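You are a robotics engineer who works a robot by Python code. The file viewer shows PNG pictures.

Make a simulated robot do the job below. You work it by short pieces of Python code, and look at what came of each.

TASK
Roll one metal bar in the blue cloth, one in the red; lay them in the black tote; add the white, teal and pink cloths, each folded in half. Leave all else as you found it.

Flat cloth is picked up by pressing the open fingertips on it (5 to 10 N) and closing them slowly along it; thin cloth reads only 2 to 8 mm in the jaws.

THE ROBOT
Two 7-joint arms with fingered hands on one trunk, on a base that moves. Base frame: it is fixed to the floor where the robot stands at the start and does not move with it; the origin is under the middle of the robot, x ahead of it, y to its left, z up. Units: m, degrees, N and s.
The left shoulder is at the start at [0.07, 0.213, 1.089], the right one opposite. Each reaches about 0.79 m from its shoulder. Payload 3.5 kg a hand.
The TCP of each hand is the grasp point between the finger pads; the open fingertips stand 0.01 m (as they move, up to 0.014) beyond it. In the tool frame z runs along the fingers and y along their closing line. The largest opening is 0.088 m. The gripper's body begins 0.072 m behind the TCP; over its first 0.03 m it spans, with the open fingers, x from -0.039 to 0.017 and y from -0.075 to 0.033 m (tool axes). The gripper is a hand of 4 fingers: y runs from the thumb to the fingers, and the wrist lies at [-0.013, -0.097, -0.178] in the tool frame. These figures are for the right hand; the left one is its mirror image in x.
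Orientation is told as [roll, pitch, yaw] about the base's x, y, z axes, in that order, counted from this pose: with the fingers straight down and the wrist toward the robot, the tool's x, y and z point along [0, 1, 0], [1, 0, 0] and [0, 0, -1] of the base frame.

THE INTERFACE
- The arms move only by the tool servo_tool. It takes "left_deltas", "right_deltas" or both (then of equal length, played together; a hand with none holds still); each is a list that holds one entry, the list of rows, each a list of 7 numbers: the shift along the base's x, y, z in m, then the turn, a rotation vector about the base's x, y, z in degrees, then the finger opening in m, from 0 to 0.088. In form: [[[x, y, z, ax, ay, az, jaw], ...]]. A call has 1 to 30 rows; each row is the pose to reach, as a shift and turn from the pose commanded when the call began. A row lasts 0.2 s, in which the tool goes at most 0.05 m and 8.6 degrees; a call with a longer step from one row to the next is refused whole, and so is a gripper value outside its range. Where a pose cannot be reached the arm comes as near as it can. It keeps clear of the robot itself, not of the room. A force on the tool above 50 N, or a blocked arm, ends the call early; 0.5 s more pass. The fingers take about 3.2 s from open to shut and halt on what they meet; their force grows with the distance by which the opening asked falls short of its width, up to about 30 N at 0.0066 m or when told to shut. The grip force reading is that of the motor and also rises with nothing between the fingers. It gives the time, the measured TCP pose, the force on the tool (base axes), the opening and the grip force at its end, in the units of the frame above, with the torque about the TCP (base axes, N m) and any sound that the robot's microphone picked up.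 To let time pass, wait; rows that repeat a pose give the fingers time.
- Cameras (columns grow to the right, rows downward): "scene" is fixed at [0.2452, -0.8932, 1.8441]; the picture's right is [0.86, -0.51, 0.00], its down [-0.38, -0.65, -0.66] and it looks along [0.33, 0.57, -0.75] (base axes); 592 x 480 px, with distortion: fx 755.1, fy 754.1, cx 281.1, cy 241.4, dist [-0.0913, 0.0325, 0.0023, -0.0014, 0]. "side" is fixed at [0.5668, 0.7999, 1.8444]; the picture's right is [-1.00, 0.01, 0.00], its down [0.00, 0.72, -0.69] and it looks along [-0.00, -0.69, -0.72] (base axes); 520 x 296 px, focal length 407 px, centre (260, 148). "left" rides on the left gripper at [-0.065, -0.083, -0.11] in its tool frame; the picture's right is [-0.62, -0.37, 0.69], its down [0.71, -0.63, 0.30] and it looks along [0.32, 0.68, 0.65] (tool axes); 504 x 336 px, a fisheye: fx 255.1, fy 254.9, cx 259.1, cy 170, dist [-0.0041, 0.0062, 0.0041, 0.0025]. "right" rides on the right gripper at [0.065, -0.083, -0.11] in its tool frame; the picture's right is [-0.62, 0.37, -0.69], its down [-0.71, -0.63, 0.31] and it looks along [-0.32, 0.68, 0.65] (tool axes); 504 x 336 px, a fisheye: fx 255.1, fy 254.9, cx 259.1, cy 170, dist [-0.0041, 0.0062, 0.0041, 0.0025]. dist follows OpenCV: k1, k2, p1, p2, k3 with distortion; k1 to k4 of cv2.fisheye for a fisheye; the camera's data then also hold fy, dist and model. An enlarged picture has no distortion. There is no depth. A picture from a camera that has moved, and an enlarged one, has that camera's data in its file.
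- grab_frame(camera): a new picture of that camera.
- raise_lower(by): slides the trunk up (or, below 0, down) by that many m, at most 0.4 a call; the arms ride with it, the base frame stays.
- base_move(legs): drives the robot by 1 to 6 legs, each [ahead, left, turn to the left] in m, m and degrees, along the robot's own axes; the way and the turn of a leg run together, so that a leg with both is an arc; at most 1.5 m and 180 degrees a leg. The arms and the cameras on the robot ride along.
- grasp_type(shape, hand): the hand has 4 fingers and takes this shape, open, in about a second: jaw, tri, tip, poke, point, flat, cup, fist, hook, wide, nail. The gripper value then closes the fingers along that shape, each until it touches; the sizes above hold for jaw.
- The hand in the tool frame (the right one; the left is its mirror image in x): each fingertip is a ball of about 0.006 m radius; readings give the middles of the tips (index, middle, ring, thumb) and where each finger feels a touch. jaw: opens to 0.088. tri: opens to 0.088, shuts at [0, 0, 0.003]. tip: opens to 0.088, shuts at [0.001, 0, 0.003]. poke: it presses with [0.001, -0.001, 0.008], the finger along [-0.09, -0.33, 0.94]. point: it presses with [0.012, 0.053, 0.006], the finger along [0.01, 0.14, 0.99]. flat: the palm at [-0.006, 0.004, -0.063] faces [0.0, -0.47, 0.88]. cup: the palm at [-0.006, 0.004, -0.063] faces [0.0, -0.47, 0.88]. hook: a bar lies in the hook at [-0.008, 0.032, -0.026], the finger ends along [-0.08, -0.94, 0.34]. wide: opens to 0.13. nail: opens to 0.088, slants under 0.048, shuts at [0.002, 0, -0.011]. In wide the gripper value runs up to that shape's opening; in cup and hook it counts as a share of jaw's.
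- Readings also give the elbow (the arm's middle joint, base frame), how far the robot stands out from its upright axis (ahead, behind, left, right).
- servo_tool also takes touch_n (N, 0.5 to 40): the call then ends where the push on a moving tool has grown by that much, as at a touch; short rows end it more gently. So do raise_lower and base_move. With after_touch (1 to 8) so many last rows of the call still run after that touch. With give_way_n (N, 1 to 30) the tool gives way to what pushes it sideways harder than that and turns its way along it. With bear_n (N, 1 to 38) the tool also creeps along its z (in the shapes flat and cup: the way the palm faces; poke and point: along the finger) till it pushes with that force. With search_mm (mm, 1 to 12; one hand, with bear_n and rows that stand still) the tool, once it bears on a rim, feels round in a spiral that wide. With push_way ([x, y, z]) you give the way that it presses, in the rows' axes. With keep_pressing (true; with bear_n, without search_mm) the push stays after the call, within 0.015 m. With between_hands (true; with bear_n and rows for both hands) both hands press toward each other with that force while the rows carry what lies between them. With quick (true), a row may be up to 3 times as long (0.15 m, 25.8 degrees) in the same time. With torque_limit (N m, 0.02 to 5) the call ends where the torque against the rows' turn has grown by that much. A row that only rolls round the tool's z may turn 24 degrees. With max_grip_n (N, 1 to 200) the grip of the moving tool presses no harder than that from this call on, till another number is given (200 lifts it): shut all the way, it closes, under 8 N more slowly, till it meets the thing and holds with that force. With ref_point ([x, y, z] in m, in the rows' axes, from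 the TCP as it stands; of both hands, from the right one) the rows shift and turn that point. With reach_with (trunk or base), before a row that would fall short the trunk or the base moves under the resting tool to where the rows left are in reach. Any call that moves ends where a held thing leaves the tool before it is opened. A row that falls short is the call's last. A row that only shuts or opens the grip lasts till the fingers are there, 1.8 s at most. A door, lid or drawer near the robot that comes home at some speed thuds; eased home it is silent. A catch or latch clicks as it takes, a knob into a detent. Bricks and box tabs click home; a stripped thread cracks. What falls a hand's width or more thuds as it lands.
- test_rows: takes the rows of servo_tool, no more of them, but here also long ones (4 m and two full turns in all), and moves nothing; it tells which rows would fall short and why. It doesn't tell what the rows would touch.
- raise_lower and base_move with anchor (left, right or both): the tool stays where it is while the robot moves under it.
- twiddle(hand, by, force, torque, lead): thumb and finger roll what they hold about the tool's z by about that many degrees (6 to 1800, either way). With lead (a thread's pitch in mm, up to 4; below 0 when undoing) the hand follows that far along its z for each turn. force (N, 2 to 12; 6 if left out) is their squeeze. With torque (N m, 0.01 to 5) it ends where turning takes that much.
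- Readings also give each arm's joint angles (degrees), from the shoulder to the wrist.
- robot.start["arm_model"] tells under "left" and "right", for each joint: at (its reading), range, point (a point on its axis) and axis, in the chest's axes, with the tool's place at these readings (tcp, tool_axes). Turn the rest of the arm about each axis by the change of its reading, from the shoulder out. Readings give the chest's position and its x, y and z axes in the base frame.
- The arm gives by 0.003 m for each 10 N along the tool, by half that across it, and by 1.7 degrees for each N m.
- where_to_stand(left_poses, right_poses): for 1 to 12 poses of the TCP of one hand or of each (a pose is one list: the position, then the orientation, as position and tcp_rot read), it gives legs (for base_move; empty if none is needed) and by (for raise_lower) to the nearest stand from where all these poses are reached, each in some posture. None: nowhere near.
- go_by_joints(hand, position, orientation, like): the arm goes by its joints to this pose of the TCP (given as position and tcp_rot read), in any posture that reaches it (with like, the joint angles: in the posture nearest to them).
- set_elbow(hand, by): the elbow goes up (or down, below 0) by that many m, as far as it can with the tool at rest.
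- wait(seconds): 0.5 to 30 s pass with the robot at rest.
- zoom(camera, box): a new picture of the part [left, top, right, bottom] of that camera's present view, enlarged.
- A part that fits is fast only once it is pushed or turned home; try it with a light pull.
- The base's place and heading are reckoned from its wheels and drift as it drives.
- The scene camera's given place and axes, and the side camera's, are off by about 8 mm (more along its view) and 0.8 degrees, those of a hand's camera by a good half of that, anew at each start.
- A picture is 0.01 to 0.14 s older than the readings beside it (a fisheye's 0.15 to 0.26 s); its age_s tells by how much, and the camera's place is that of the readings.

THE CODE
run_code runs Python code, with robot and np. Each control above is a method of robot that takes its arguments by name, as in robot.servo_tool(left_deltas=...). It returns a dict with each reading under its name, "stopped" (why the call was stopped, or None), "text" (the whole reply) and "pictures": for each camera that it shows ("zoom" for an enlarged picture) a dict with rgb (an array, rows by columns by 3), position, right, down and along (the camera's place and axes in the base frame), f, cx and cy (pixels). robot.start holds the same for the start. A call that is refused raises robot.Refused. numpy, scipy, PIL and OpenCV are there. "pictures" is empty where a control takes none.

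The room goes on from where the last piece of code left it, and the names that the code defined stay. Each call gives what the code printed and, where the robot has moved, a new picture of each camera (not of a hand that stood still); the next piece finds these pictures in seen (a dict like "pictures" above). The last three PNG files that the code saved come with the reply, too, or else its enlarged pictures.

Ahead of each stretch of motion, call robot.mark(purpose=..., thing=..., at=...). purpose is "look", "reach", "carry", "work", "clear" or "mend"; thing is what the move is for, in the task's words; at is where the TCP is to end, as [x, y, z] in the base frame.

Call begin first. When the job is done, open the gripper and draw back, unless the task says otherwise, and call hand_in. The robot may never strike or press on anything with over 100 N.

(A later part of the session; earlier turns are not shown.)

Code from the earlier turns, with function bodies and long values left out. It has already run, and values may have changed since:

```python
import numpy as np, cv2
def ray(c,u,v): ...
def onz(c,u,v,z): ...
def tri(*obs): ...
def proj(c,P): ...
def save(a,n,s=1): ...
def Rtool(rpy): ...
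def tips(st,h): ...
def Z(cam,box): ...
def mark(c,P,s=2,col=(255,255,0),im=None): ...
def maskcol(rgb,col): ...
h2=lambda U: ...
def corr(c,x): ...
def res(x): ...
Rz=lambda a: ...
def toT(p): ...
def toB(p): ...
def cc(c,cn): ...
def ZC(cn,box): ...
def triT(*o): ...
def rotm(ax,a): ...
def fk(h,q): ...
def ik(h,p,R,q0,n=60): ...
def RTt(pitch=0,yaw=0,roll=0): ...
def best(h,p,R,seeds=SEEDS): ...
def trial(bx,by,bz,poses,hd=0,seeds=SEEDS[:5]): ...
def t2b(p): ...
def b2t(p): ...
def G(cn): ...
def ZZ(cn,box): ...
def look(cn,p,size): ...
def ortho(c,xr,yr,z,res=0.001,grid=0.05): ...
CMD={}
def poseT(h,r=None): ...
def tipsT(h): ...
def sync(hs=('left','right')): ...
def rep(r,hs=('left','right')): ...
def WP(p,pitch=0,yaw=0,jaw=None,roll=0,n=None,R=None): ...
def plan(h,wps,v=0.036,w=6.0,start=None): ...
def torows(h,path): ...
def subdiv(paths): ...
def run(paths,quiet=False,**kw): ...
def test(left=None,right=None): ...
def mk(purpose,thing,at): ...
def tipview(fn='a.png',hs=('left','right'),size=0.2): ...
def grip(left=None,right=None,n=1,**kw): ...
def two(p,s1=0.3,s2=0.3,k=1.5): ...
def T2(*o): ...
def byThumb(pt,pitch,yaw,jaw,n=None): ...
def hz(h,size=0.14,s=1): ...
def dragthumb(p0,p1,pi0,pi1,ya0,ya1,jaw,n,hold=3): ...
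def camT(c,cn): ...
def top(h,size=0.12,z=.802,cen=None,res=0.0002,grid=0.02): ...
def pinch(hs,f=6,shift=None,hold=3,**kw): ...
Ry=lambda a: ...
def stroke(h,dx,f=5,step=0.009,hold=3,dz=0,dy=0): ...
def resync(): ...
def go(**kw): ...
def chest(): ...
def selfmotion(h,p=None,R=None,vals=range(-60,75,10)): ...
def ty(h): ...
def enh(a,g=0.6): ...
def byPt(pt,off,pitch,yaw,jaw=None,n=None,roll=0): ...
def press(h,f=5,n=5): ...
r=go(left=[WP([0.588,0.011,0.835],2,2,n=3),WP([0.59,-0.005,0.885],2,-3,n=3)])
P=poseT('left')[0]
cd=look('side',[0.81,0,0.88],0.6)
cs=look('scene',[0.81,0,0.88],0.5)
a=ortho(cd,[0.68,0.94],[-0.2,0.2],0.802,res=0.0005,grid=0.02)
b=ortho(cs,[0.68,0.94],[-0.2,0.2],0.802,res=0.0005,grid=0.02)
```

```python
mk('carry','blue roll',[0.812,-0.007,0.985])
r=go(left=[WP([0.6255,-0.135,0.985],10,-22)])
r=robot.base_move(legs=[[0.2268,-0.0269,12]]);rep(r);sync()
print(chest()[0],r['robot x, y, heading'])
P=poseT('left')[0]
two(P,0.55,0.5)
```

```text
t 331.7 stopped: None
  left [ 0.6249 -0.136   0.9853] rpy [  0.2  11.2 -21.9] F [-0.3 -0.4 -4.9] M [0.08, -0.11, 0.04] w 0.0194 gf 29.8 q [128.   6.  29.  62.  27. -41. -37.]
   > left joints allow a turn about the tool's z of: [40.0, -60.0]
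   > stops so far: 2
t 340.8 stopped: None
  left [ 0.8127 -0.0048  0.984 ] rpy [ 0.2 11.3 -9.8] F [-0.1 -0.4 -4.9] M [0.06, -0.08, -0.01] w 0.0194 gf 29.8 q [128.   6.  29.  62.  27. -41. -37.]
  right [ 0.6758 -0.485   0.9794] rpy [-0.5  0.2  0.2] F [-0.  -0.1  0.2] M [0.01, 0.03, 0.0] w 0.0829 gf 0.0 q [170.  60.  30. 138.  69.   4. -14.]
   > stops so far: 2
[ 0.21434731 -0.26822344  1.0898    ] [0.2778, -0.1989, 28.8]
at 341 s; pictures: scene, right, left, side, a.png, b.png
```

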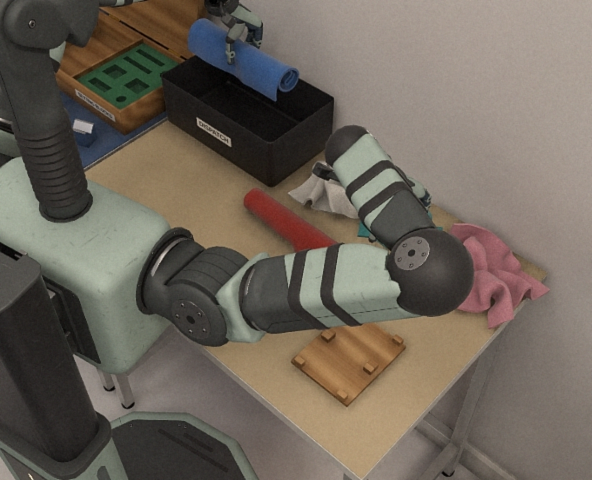

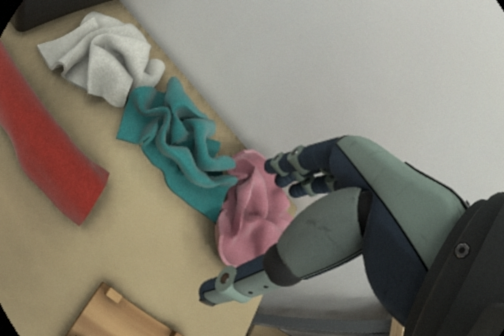

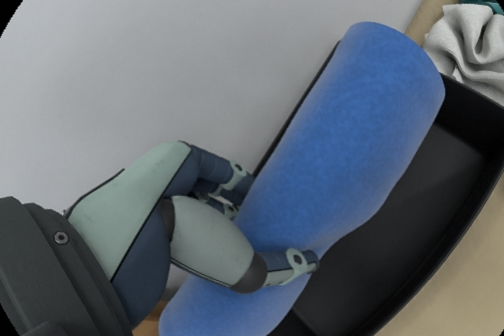

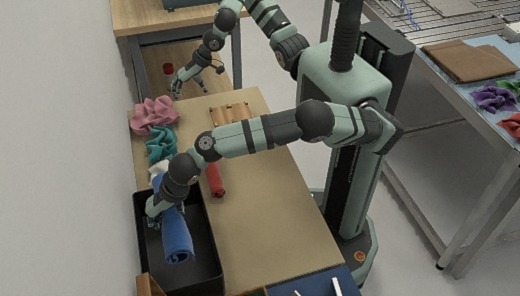

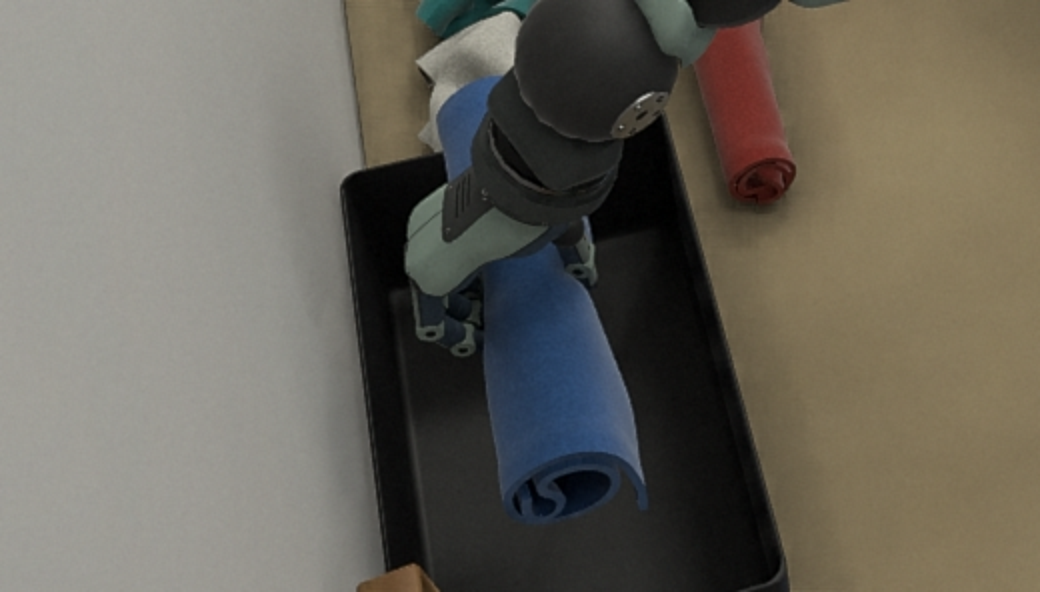

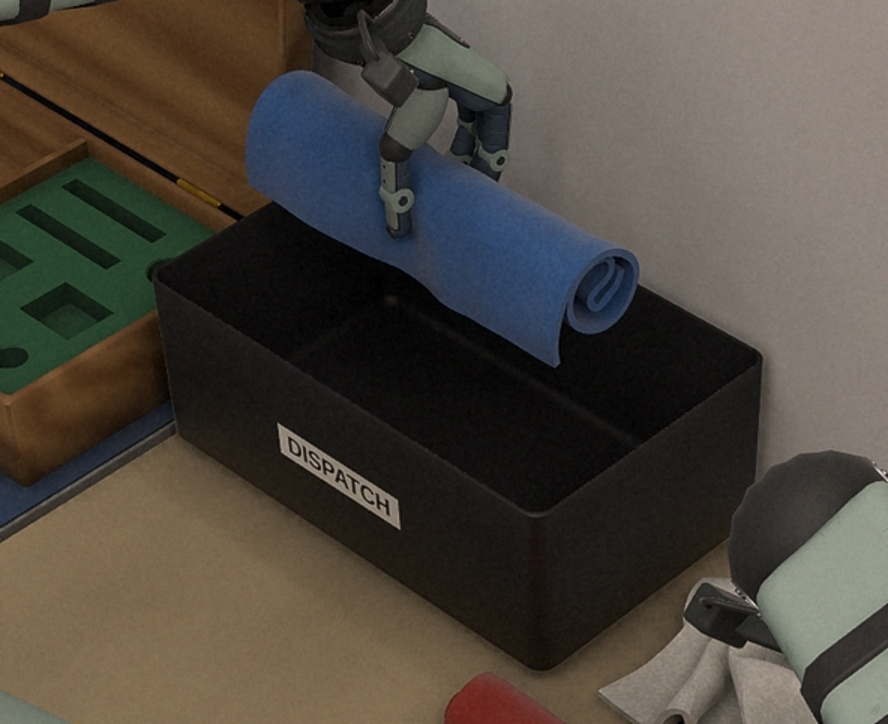

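```python
cs=look('scene',P,0.36);cd=look('side',P+[0,0.03,0],0.45)
save(mark(cs,tipsT('left'),s=2),'a.png');save(mark(cd,tipsT('left'),s=2),'b.png')
print(tipsT('left'))
a=ortho(cd,[0.72,0.9],[-0.18,0.18],0.992,res=0.0005,grid=0.02);b=ortho(cs,[0.72,0.9],[-0.18,0.18],0.992,res=0.0005,grid=0.02)
save(np.vstack([a,b]),'c.png',1.3)
```

```text
[[ 8.26160516e-01 -1.27080397e-02  9.76472485e-01]
 [ 8.27979346e-01 -8.43873752e-04  9.76356629e-01]
 [ 8.32683273e-01  1.44619656e-02  9.80902435e-01]
 [ 7.80848865e-01 -6.20839424e-03  9.87854438e-01]]
at 341 s; pictures: a.png, b.png, c.png
```

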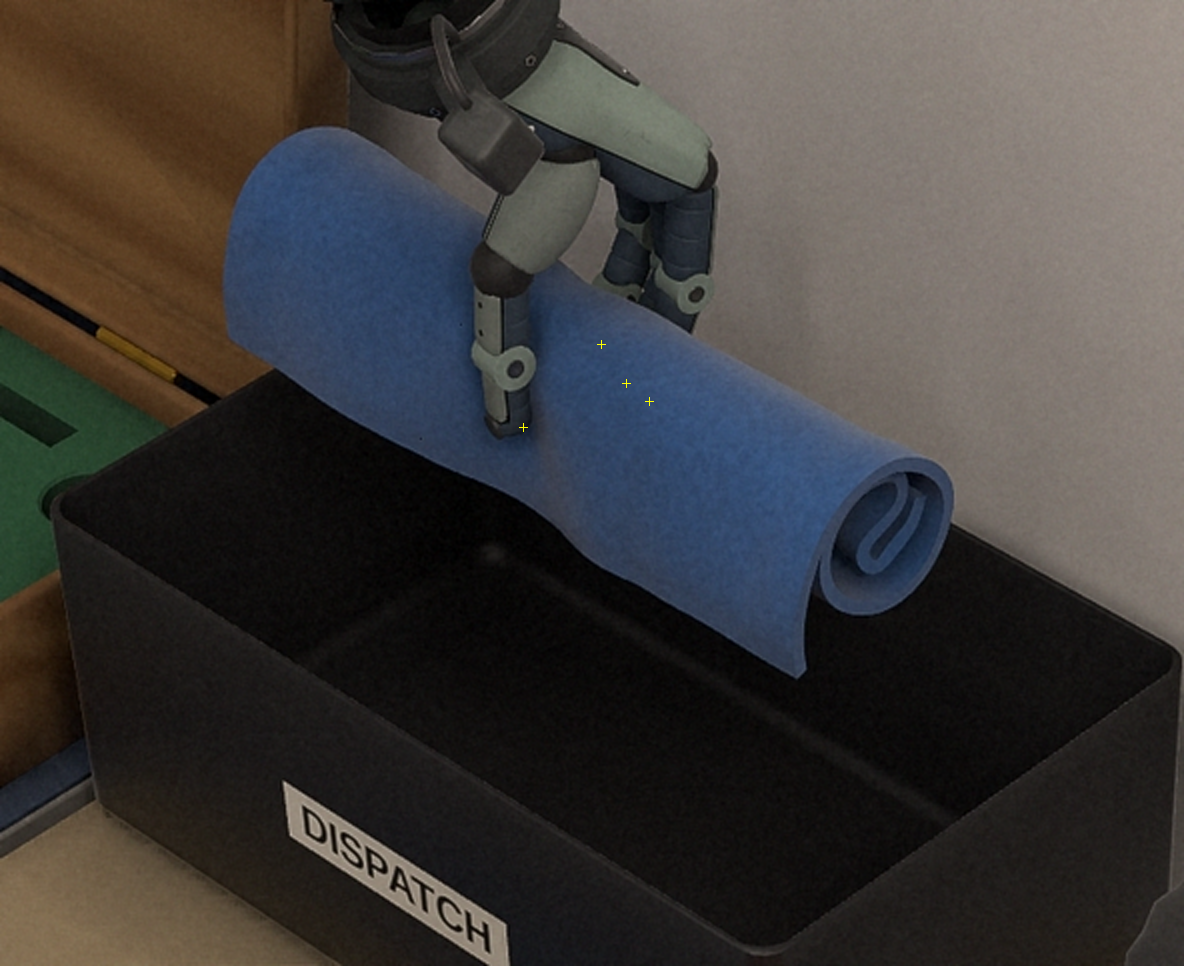

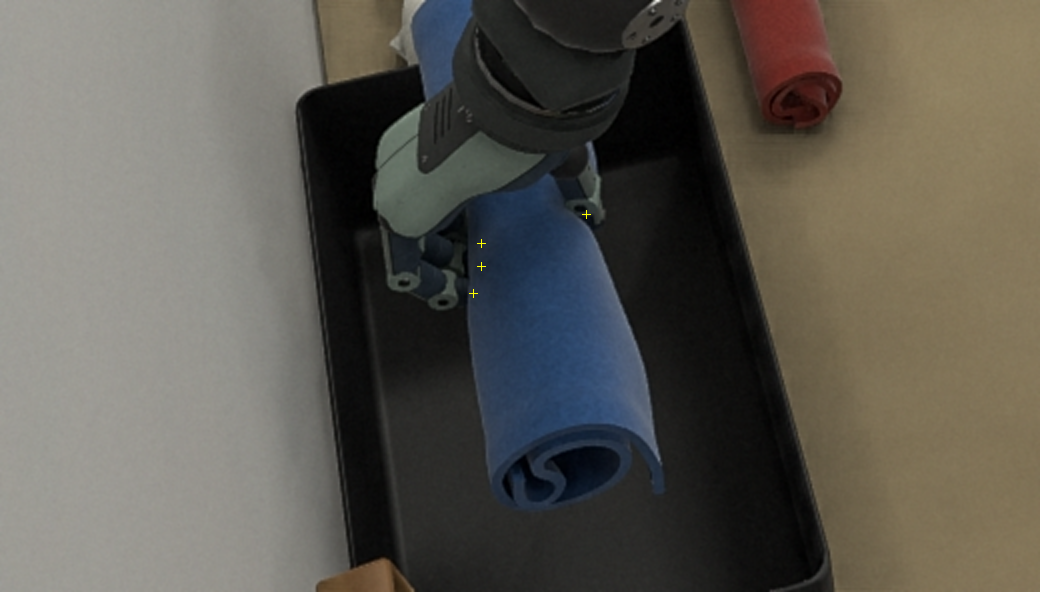

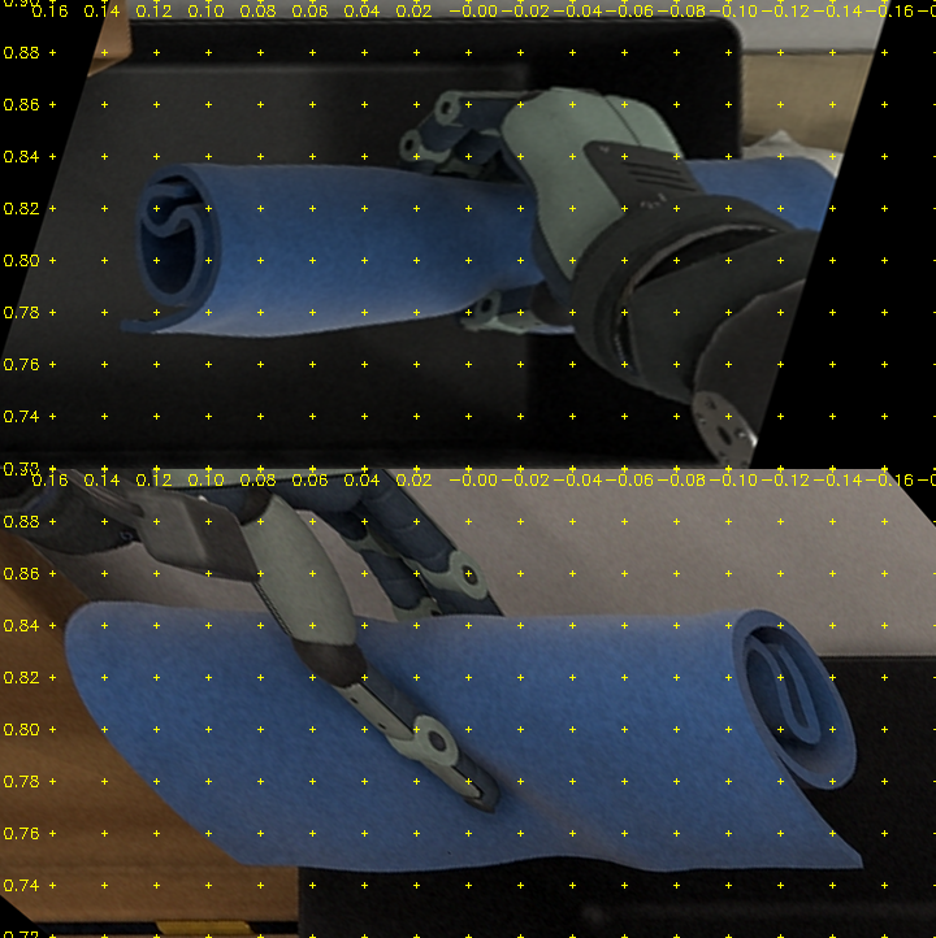

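```python
mk('carry','blue roll',[0.772,-0.005,0.82])
L1=[WP([0.814,-0.005,0.90],11,-10),WP([0.814,-0.005,0.842],11,-10,n=3)]
test(L1+[WP([0.772,-0.005,0.82],15,-10)])
r=go(left=L1)
r=go(left=[WP([0.808,-0.005,0.829],12,-10,n=2),WP([0.782,-0.005,0.823],14,-10,n=4),WP([0.772,-0.005,0.816],15,-10,n=3)],touch_n=5)
P=poseT('left')[0]
two(P+[0.02,0,0.02],0.5,0.45)
save(hz('left',0.25),'c.png',1.5)
```

```text
test 8 rows: every row is in reach
left fingertips at the last pose, as now bent (base frame): [[0.755, 0.211, 0.812], [0.753, 0.222, 0.812], [0.754, 0.238, 0.817], [0.711, 0.204, 0.827]]
t 343.4 stopped: None
  left [ 0.8131 -0.0052  0.8427] rpy [ -0.2  11.  -10. ] F [-0.4 -0.5 -4.6] M [0.09, -0.09, 0.0] w 0.0194 gf 30.1 q [114.   7.  28.  65.  20. -25. -36.]
   > left joints allow a turn about the tool's z of: [40.0, -60.0]
   > stops so far: 2
t 346.2 stopped: None
  left [ 0.7714 -0.005   0.8185] rpy [ -0.1  15.  -10.1] F [ 0.3 -0.2 -2.9] M [0.03, -0.13, -0.03] w 0.0194 gf 30.1 q [116.   9.  27.  75.  20. -21. -35.]
   > left joints allow a turn about the tool's z of: [60.0, -70.0]
   > stops so far: 2
at 346 s; pictures: scene, left, side, a.png, b.png, c.png
```

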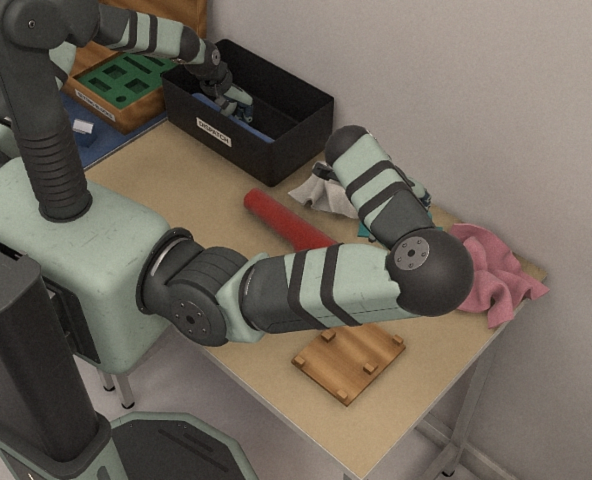

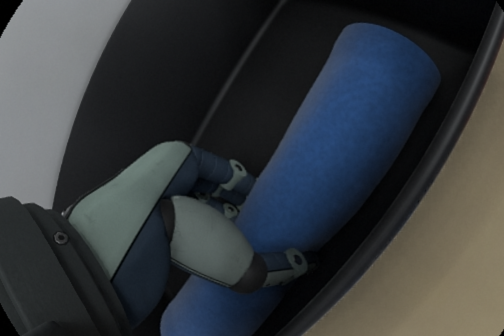

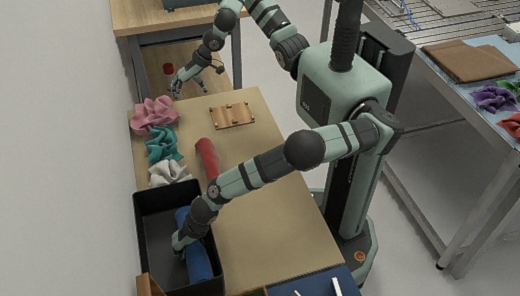

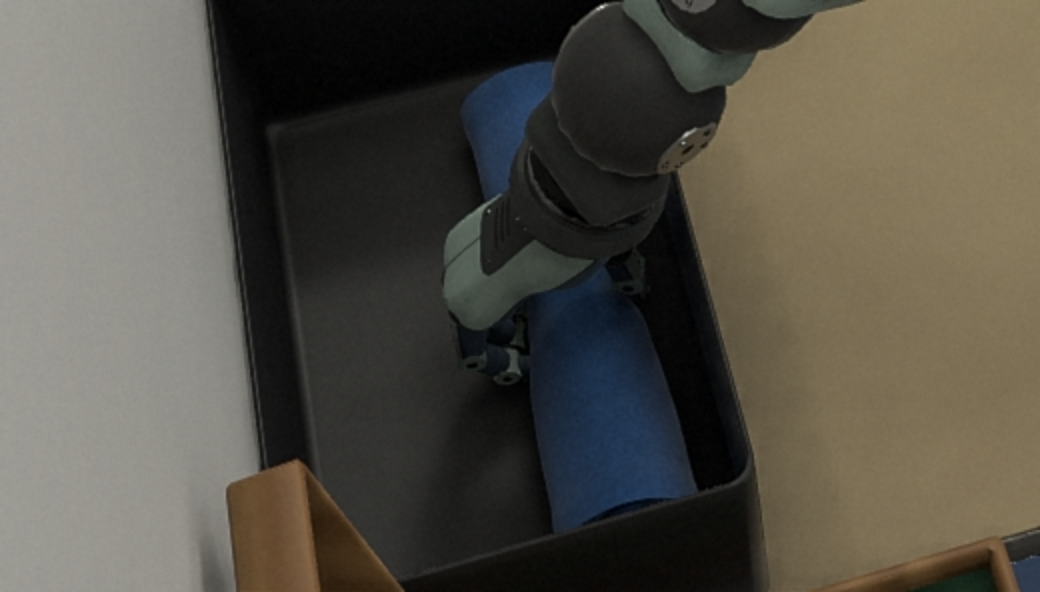

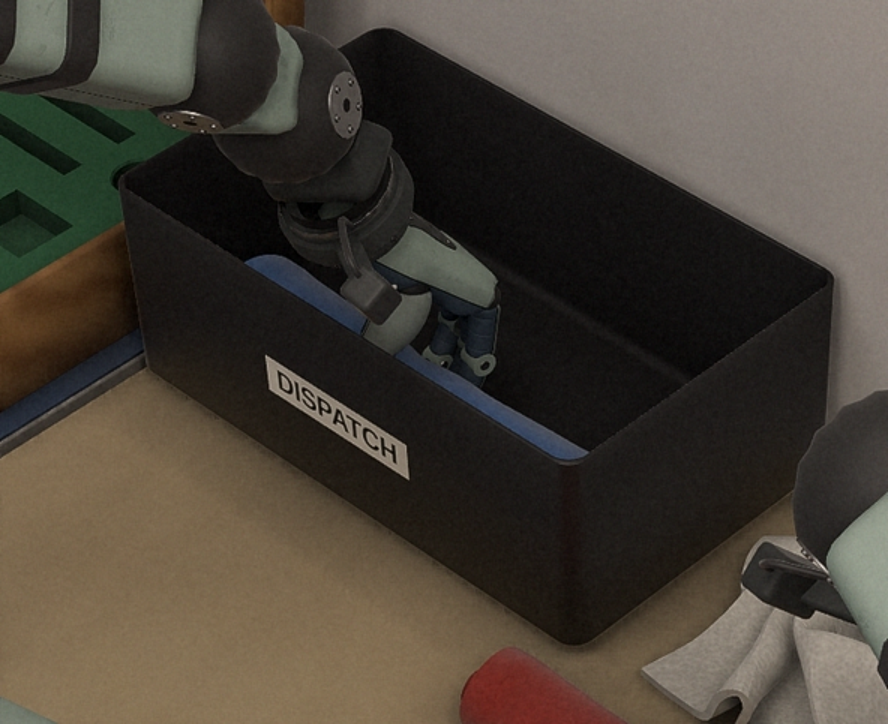

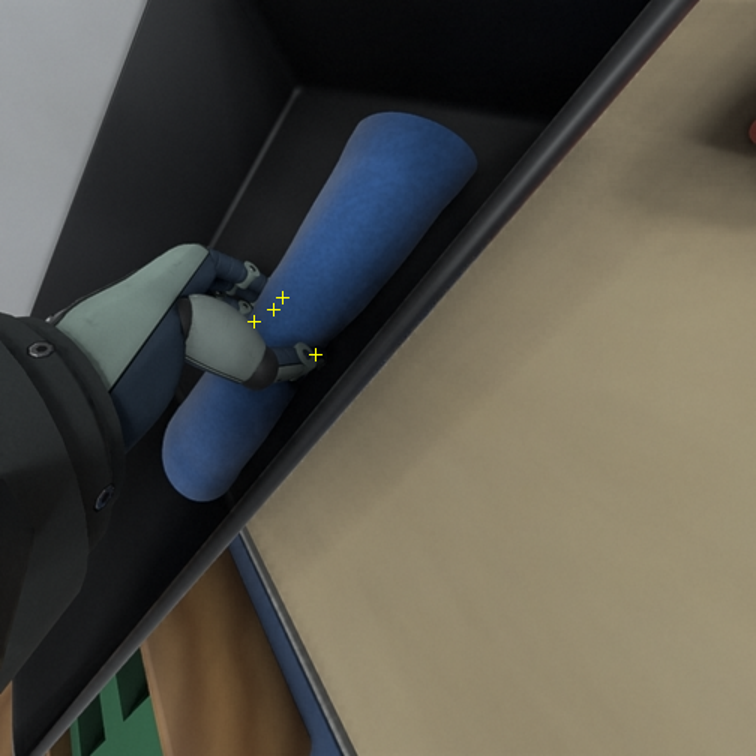

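```python
mk('clear','blue roll',[0.775,-0.005,0.95])
sync(['left']);CMD['left'][2]=0.0194
r=go(left=[WP([0.772,-0.005,0.8195],14,-10,0.04,n=4),WP([0.772,-0.005,0.823],13,-10,0.07,n=6)])
r=go(left=[WP([0.773,-0.005,0.86],12,-10,0.074,n=3),WP([0.773,-0.012,0.95],9,-10,0.074,n=3)])
P=np.array([0.8,0,0.83])
two(P,0.5,0.45)
save(np.clip(look('left',P,0.4)['rgb']*1.5,0,255),'c.png',1.5)
```

```text
t 349.3 stopped: None
  left [ 0.7718 -0.0051  0.8205] rpy [  0.2  13.2 -10. ] F [-0.2 -0.7  0.2] M [0.09, -0.02, 0.01] w 0.0709 gf 0.1 q [116.  10.  27.  77.  20. -18. -35.]
   > left joints allow a turn about the tool's z of: [60.0, -70.0]
   > stops so far: 2
t 350.9 stopped: None
  left [ 0.7726 -0.0128  0.9515] rpy [ 0.2  9.  -9.8] F [-0.3 -0.9  0.1] M [0.13, -0.01, 0.02] w 0.0745 gf 0.0 q [133.  13.  31.  82.  26. -25. -34.]
   > left joints allow a turn about the tool's z of: [70.0, -70.0]
   > stops so far: 2
at 351 s; pictures: scene, left, side, a.png, b.png, c.png
```

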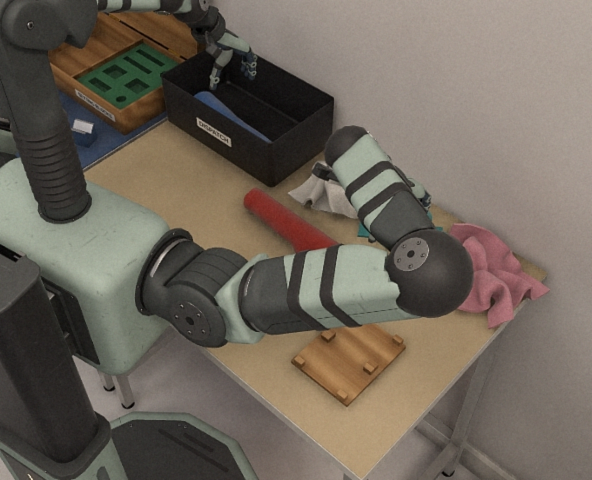

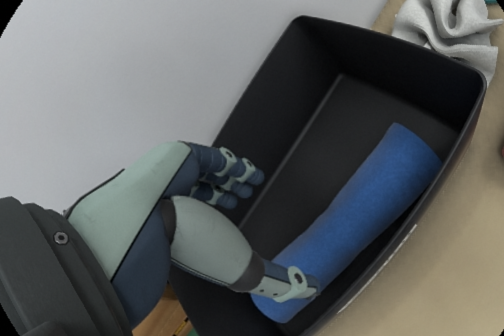

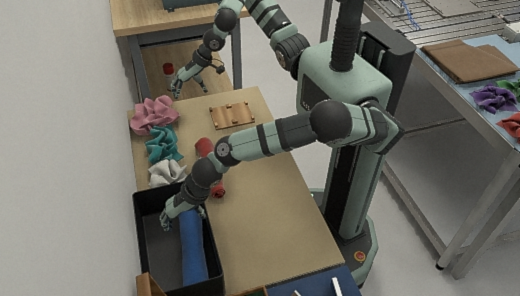

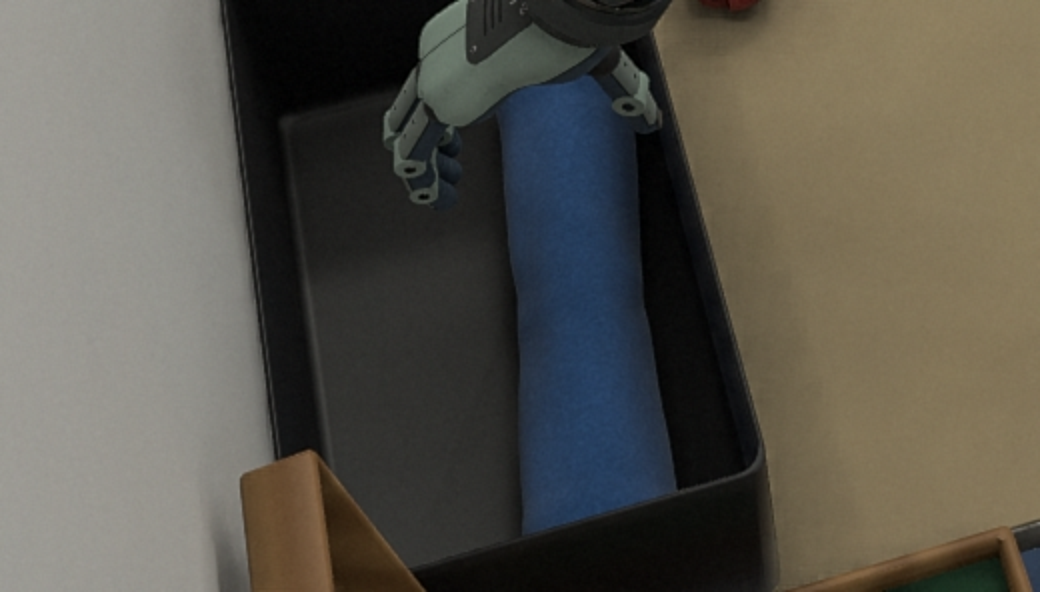

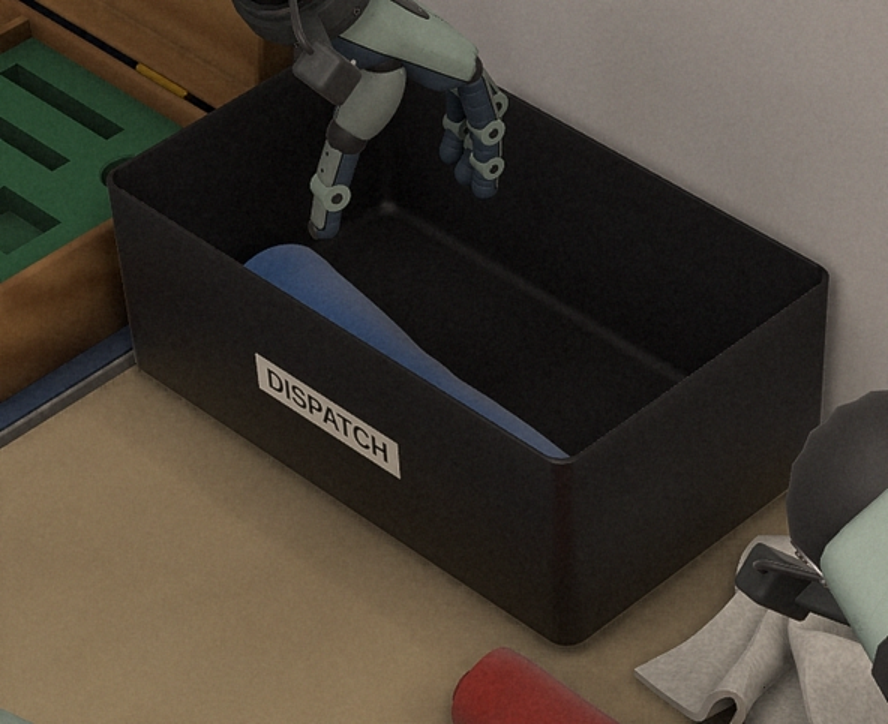

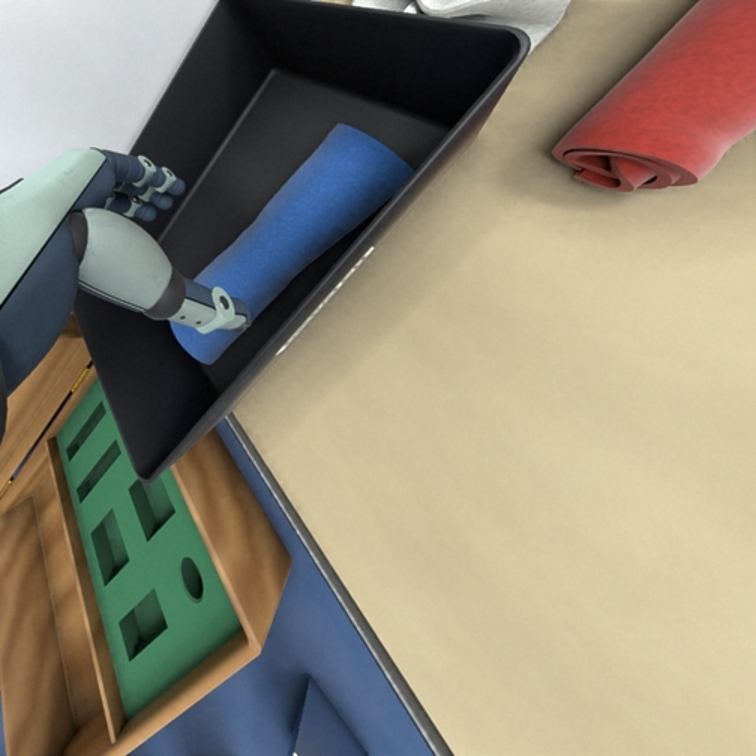

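```python
mk('reach','red roll',[0.66,-0.282,0.885])
L=[WP([0.73,-0.13,0.965],6,-8,0.076),WP([0.67,-0.255,0.94],3,-5,0.078),WP([0.66,-0.282,0.885],2,-4,0.078)]
test(L)
r=go(left=L)
P=np.array([0.66,-0.28,0.82])
a=ortho(look('left',P,0.5),[0.6,0.74],[-0.45,-0.12],0.82,res=0.0004,grid=0.02)
b=ortho(look('right',P,0.5),[0.6,0.74],[-0.45,-0.12],0.82,res=0.0004,grid=0.02)
save(np.vstack([a,b]),'a.png')
cd=look('side',[0.8,0,0.83],0.5)
save(np.clip(ortho(cd,[0.7,0.92],[-0.18,0.18],0.825,res=0.0005,grid=0.02)*1.6,0,255),'b.png',1.3)
save(look('right',[0.66,-0.39,0.82],0.2)['rgb'],'c.png',1.5)
```

```text
test 10 rows: every row is in reach
left fingertips at the last pose, as now bent (base frame): [[0.756, -0.079, 0.881], [0.752, -0.065, 0.882], [0.75, -0.051, 0.885], [0.671, -0.092, 0.884]]
t 353.8 stopped: None
  left [ 0.6597 -0.2825  0.8855] rpy [ 0.1  1.9 -4. ] F [-0.5 -0.8  0. ] M [0.12, -0.06, 0.06] w 0.0788 gf 0.1 q [135. -16.  55. 104.  43.   3.  14.]
   > left joints allow a turn about the tool's z of: [150.0, 0.0]
   > stops so far: 2
at 354 s; pictures: scene, left, side, a.png, b.png, c.png
```

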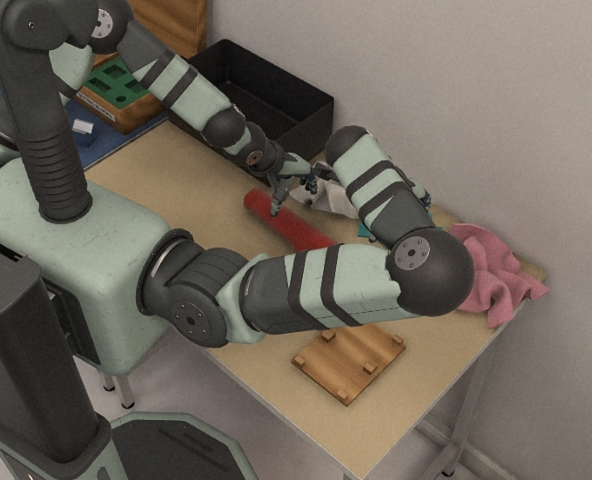

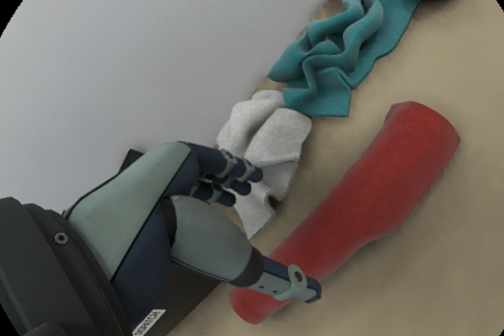

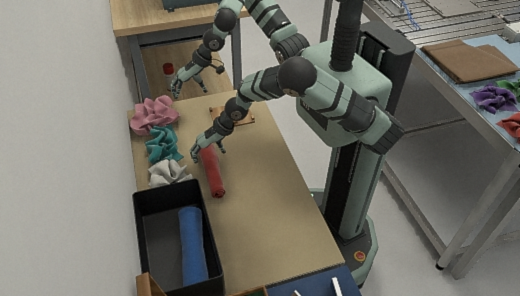

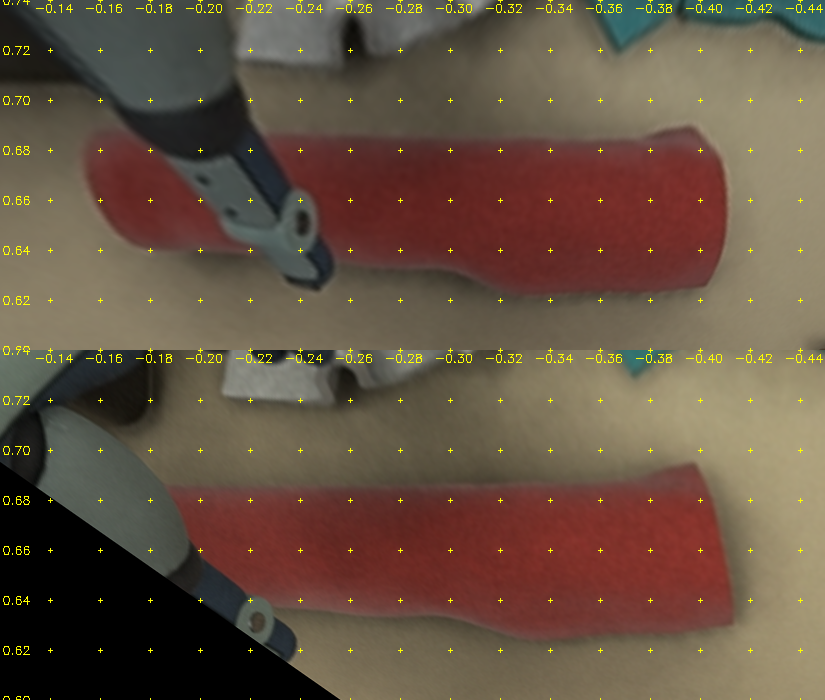

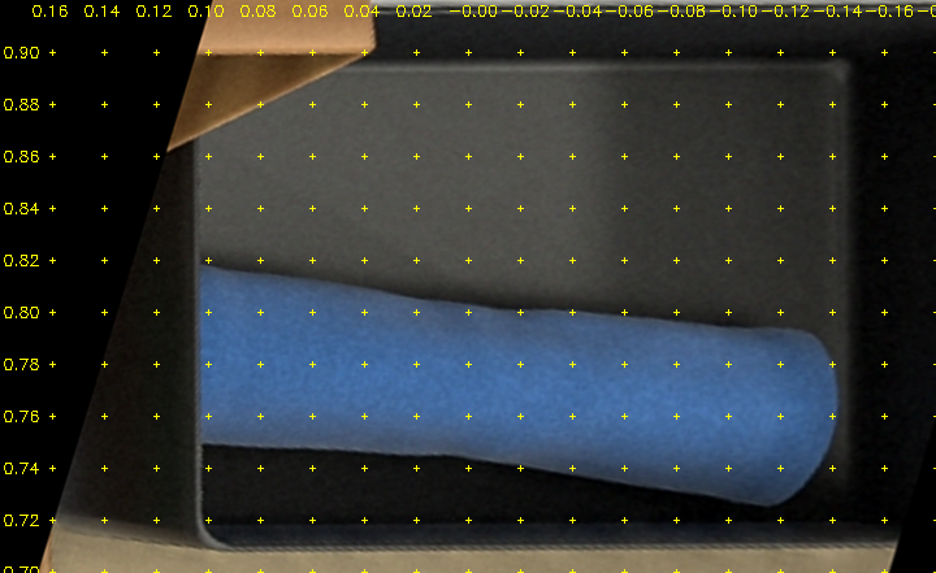

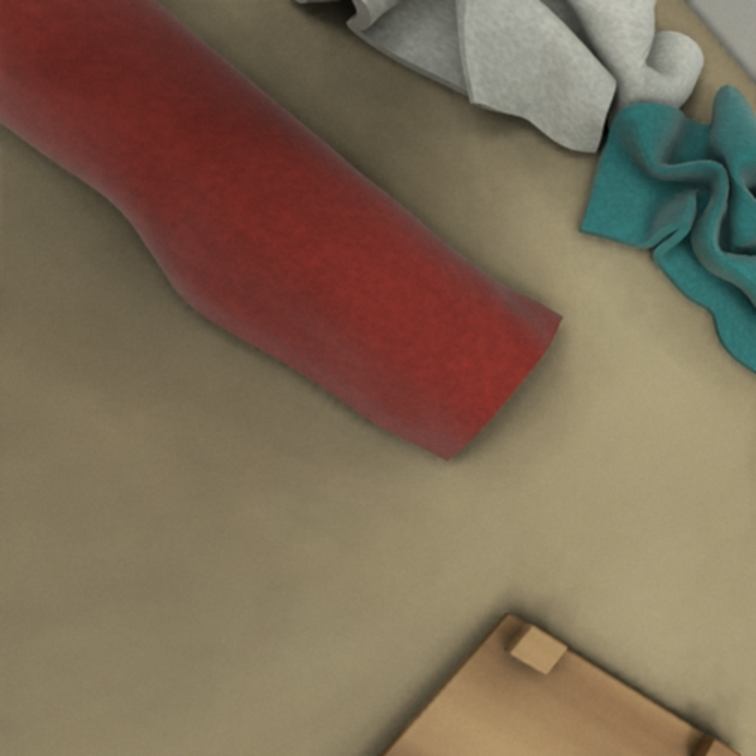

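```python
P=np.array([0.663,-0.285,0.8105])
L=[WP(P+[-0.002,0,0.035],2,-4,0.076),WP(P,2,-4,0.068,n=4)]
test(L)
mk('reach','red roll',P)
r=go(left=L,touch_n=8)
if not r['stopped']:
    r=grip(left=0.0,n=1)
    r=grip(left=0.0,n=2)
print(r['left_fingertips'])
two(P,0.4,0.35)
save(look('right',P,0.3)['rgb'],'b.png',1.5)
save(hz('left',0.2),'c.png',1.5)
```

```text
test 6 rows: every row is in reach
left fingertips at the last pose, as now bent (base frame): [[0.761, -0.08, 0.807], [0.758, -0.067, 0.806], [0.755, -0.052, 0.81], [0.671, -0.095, 0.81]]
t 357.3 stopped: None
  left [ 0.6623 -0.2855  0.8108] rpy [ 0.   1.9 -4.1] F [-0.2 -0.6 -0.4] M [0.08, -0.05, 0.04] w 0.0702 gf 0.1 q [116. -16.  57.  99.  51.  16.   8.]
   > left joints allow a turn about the tool's z of: [140.0, -10.0]
   > stops so far: 2
t 360.3 stopped: None
  left [ 0.6637 -0.2848  0.811 ] rpy [ 0.1  1.8 -4.2] F [ 2.7 -0.7 -0.2] M [0.13, -0.11, -0.07] w 0.0175 gf 30.0 q [116. -16.  57.  99.  51.  16.   8.]
   > left_mean force: [1.74, -0.22, -0.06]
   > right_mean force: [0.09, 0.24, 0.75]
   > left joints allow a turn about the tool's z of: [140.0, -10.0]
   > stops so far: 2
t 361.2 stopped: None
  left [ 0.6644 -0.2846  0.8115] rpy [ 0.   1.7 -4.1] F [ 3.4  0.7 -0.2] M [0.1, -0.13, -0.06] w 0.0113 gf 30.2 q [116. -16.  57.  99.  51.  16.   8.]
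   > left_mean force: [3.01, 0.73, -0.19]
   > right_mean force: [0.1, 0.23, 0.74]
   > left joints allow a turn about the tool's z of: [140.0, -10.0]
   > stops so far: 2
[[-0.0059, 0.0126, 0.0059], [0.011, 0.0109, 0.0047], [0.0238, 0.0141, 0.0014], [-0.0007, -0.026, 0.0031]]
at 361 s; pictures: scene, left, side, a.png, b.png, c.png
```

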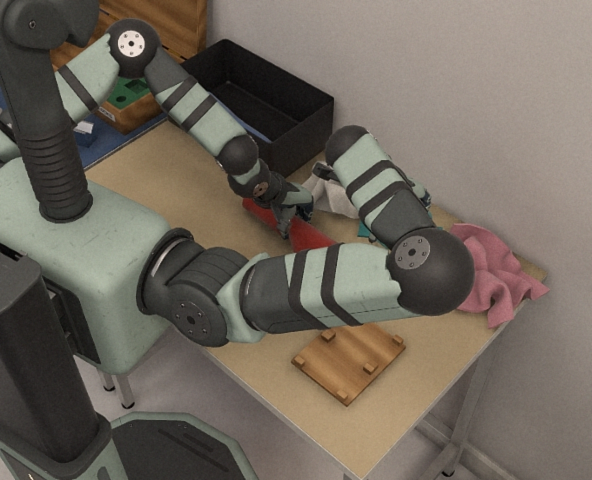

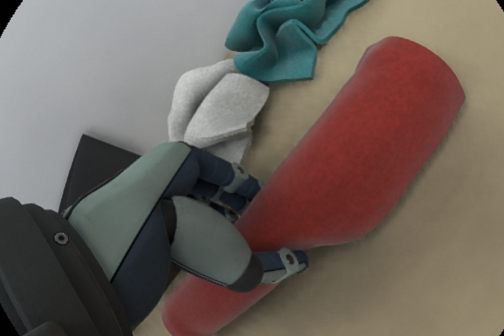

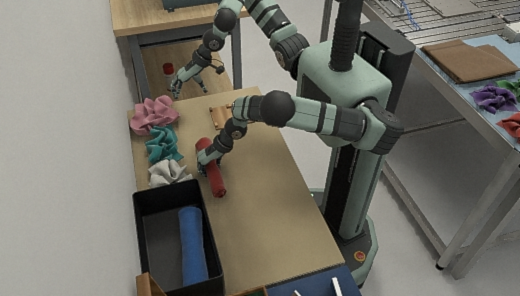

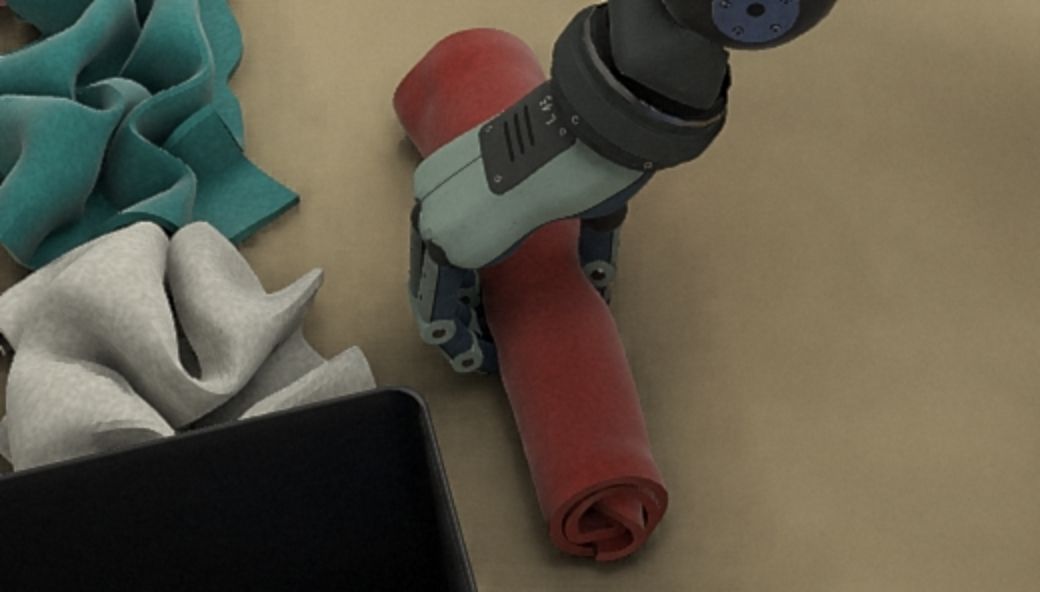

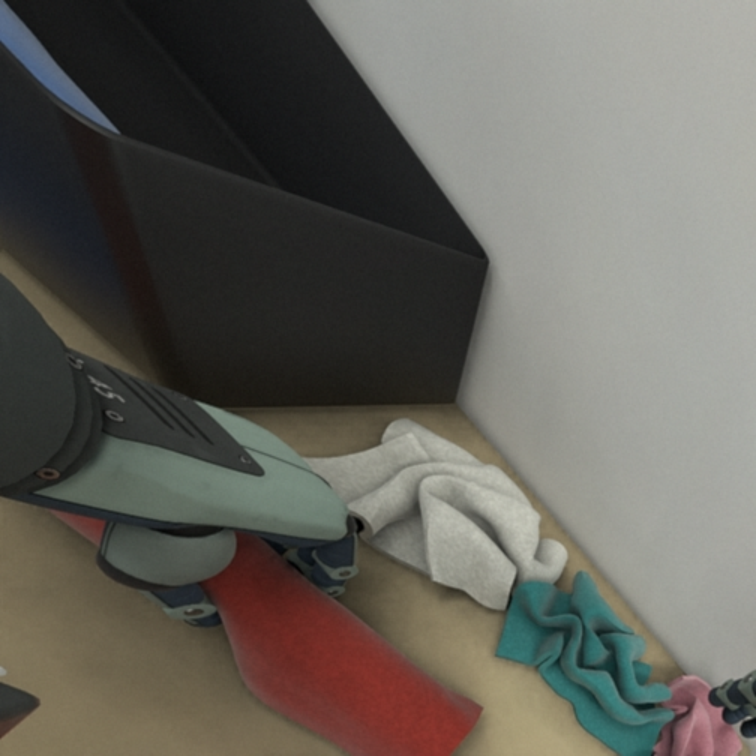

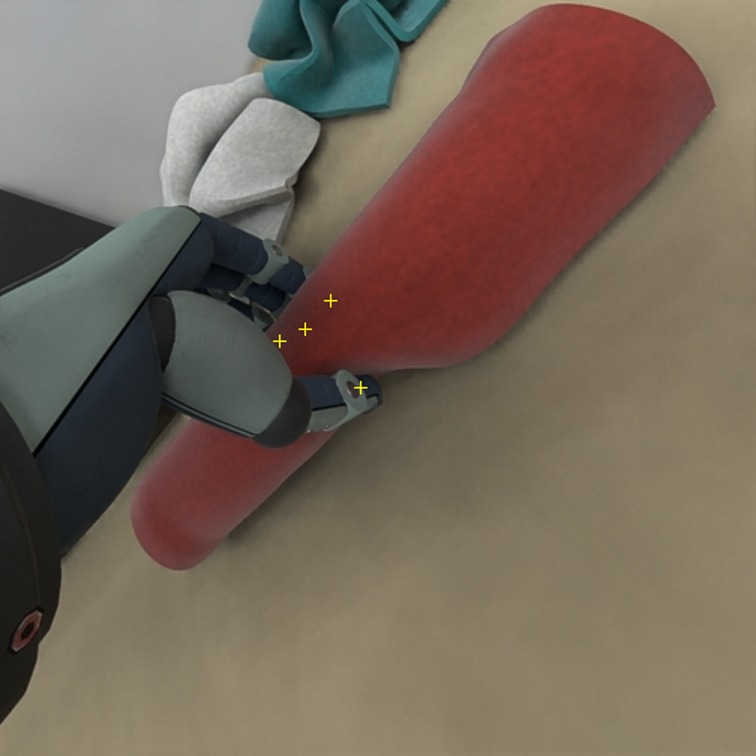

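```python
mk('carry','red roll',[0.663,-0.28,0.88])
r=go(left=[WP([0.663,-0.285,0.83],2,-4,n=4),WP([0.663,-0.28,0.875],2,-4,n=3)])
print(r['left_fingertips'])
P=poseT('left')[0]
two(P,0.45,0.35)
save(look('right',P,0.3)['rgb'],'b.png',1.5)
save(hz('left',0.25),'c.png',1.5)
```

```text
t 363.1 stopped: None
  left [ 0.6622 -0.2808  0.8763] rpy [-0.   1.8 -4.1] F [-0.3 -0.1 -7.9] M [0.02, -0.17, -0.01] w 0.0075 gf 30.1 q [125. -12.  63. 102.  54.   9.   8.]
   > left joints allow a turn about the tool's z of: [150.0, -10.0]
   > stops so far: 2
[[-0.0054, 0.0127, 0.0054], [0.0099, 0.01, 0.0061], [0.0232, 0.0129, 0.0012], [-0.0021, -0.0279, 0.0036]]
at 363 s; pictures: scene, left, side, a.png, b.png, c.png
```

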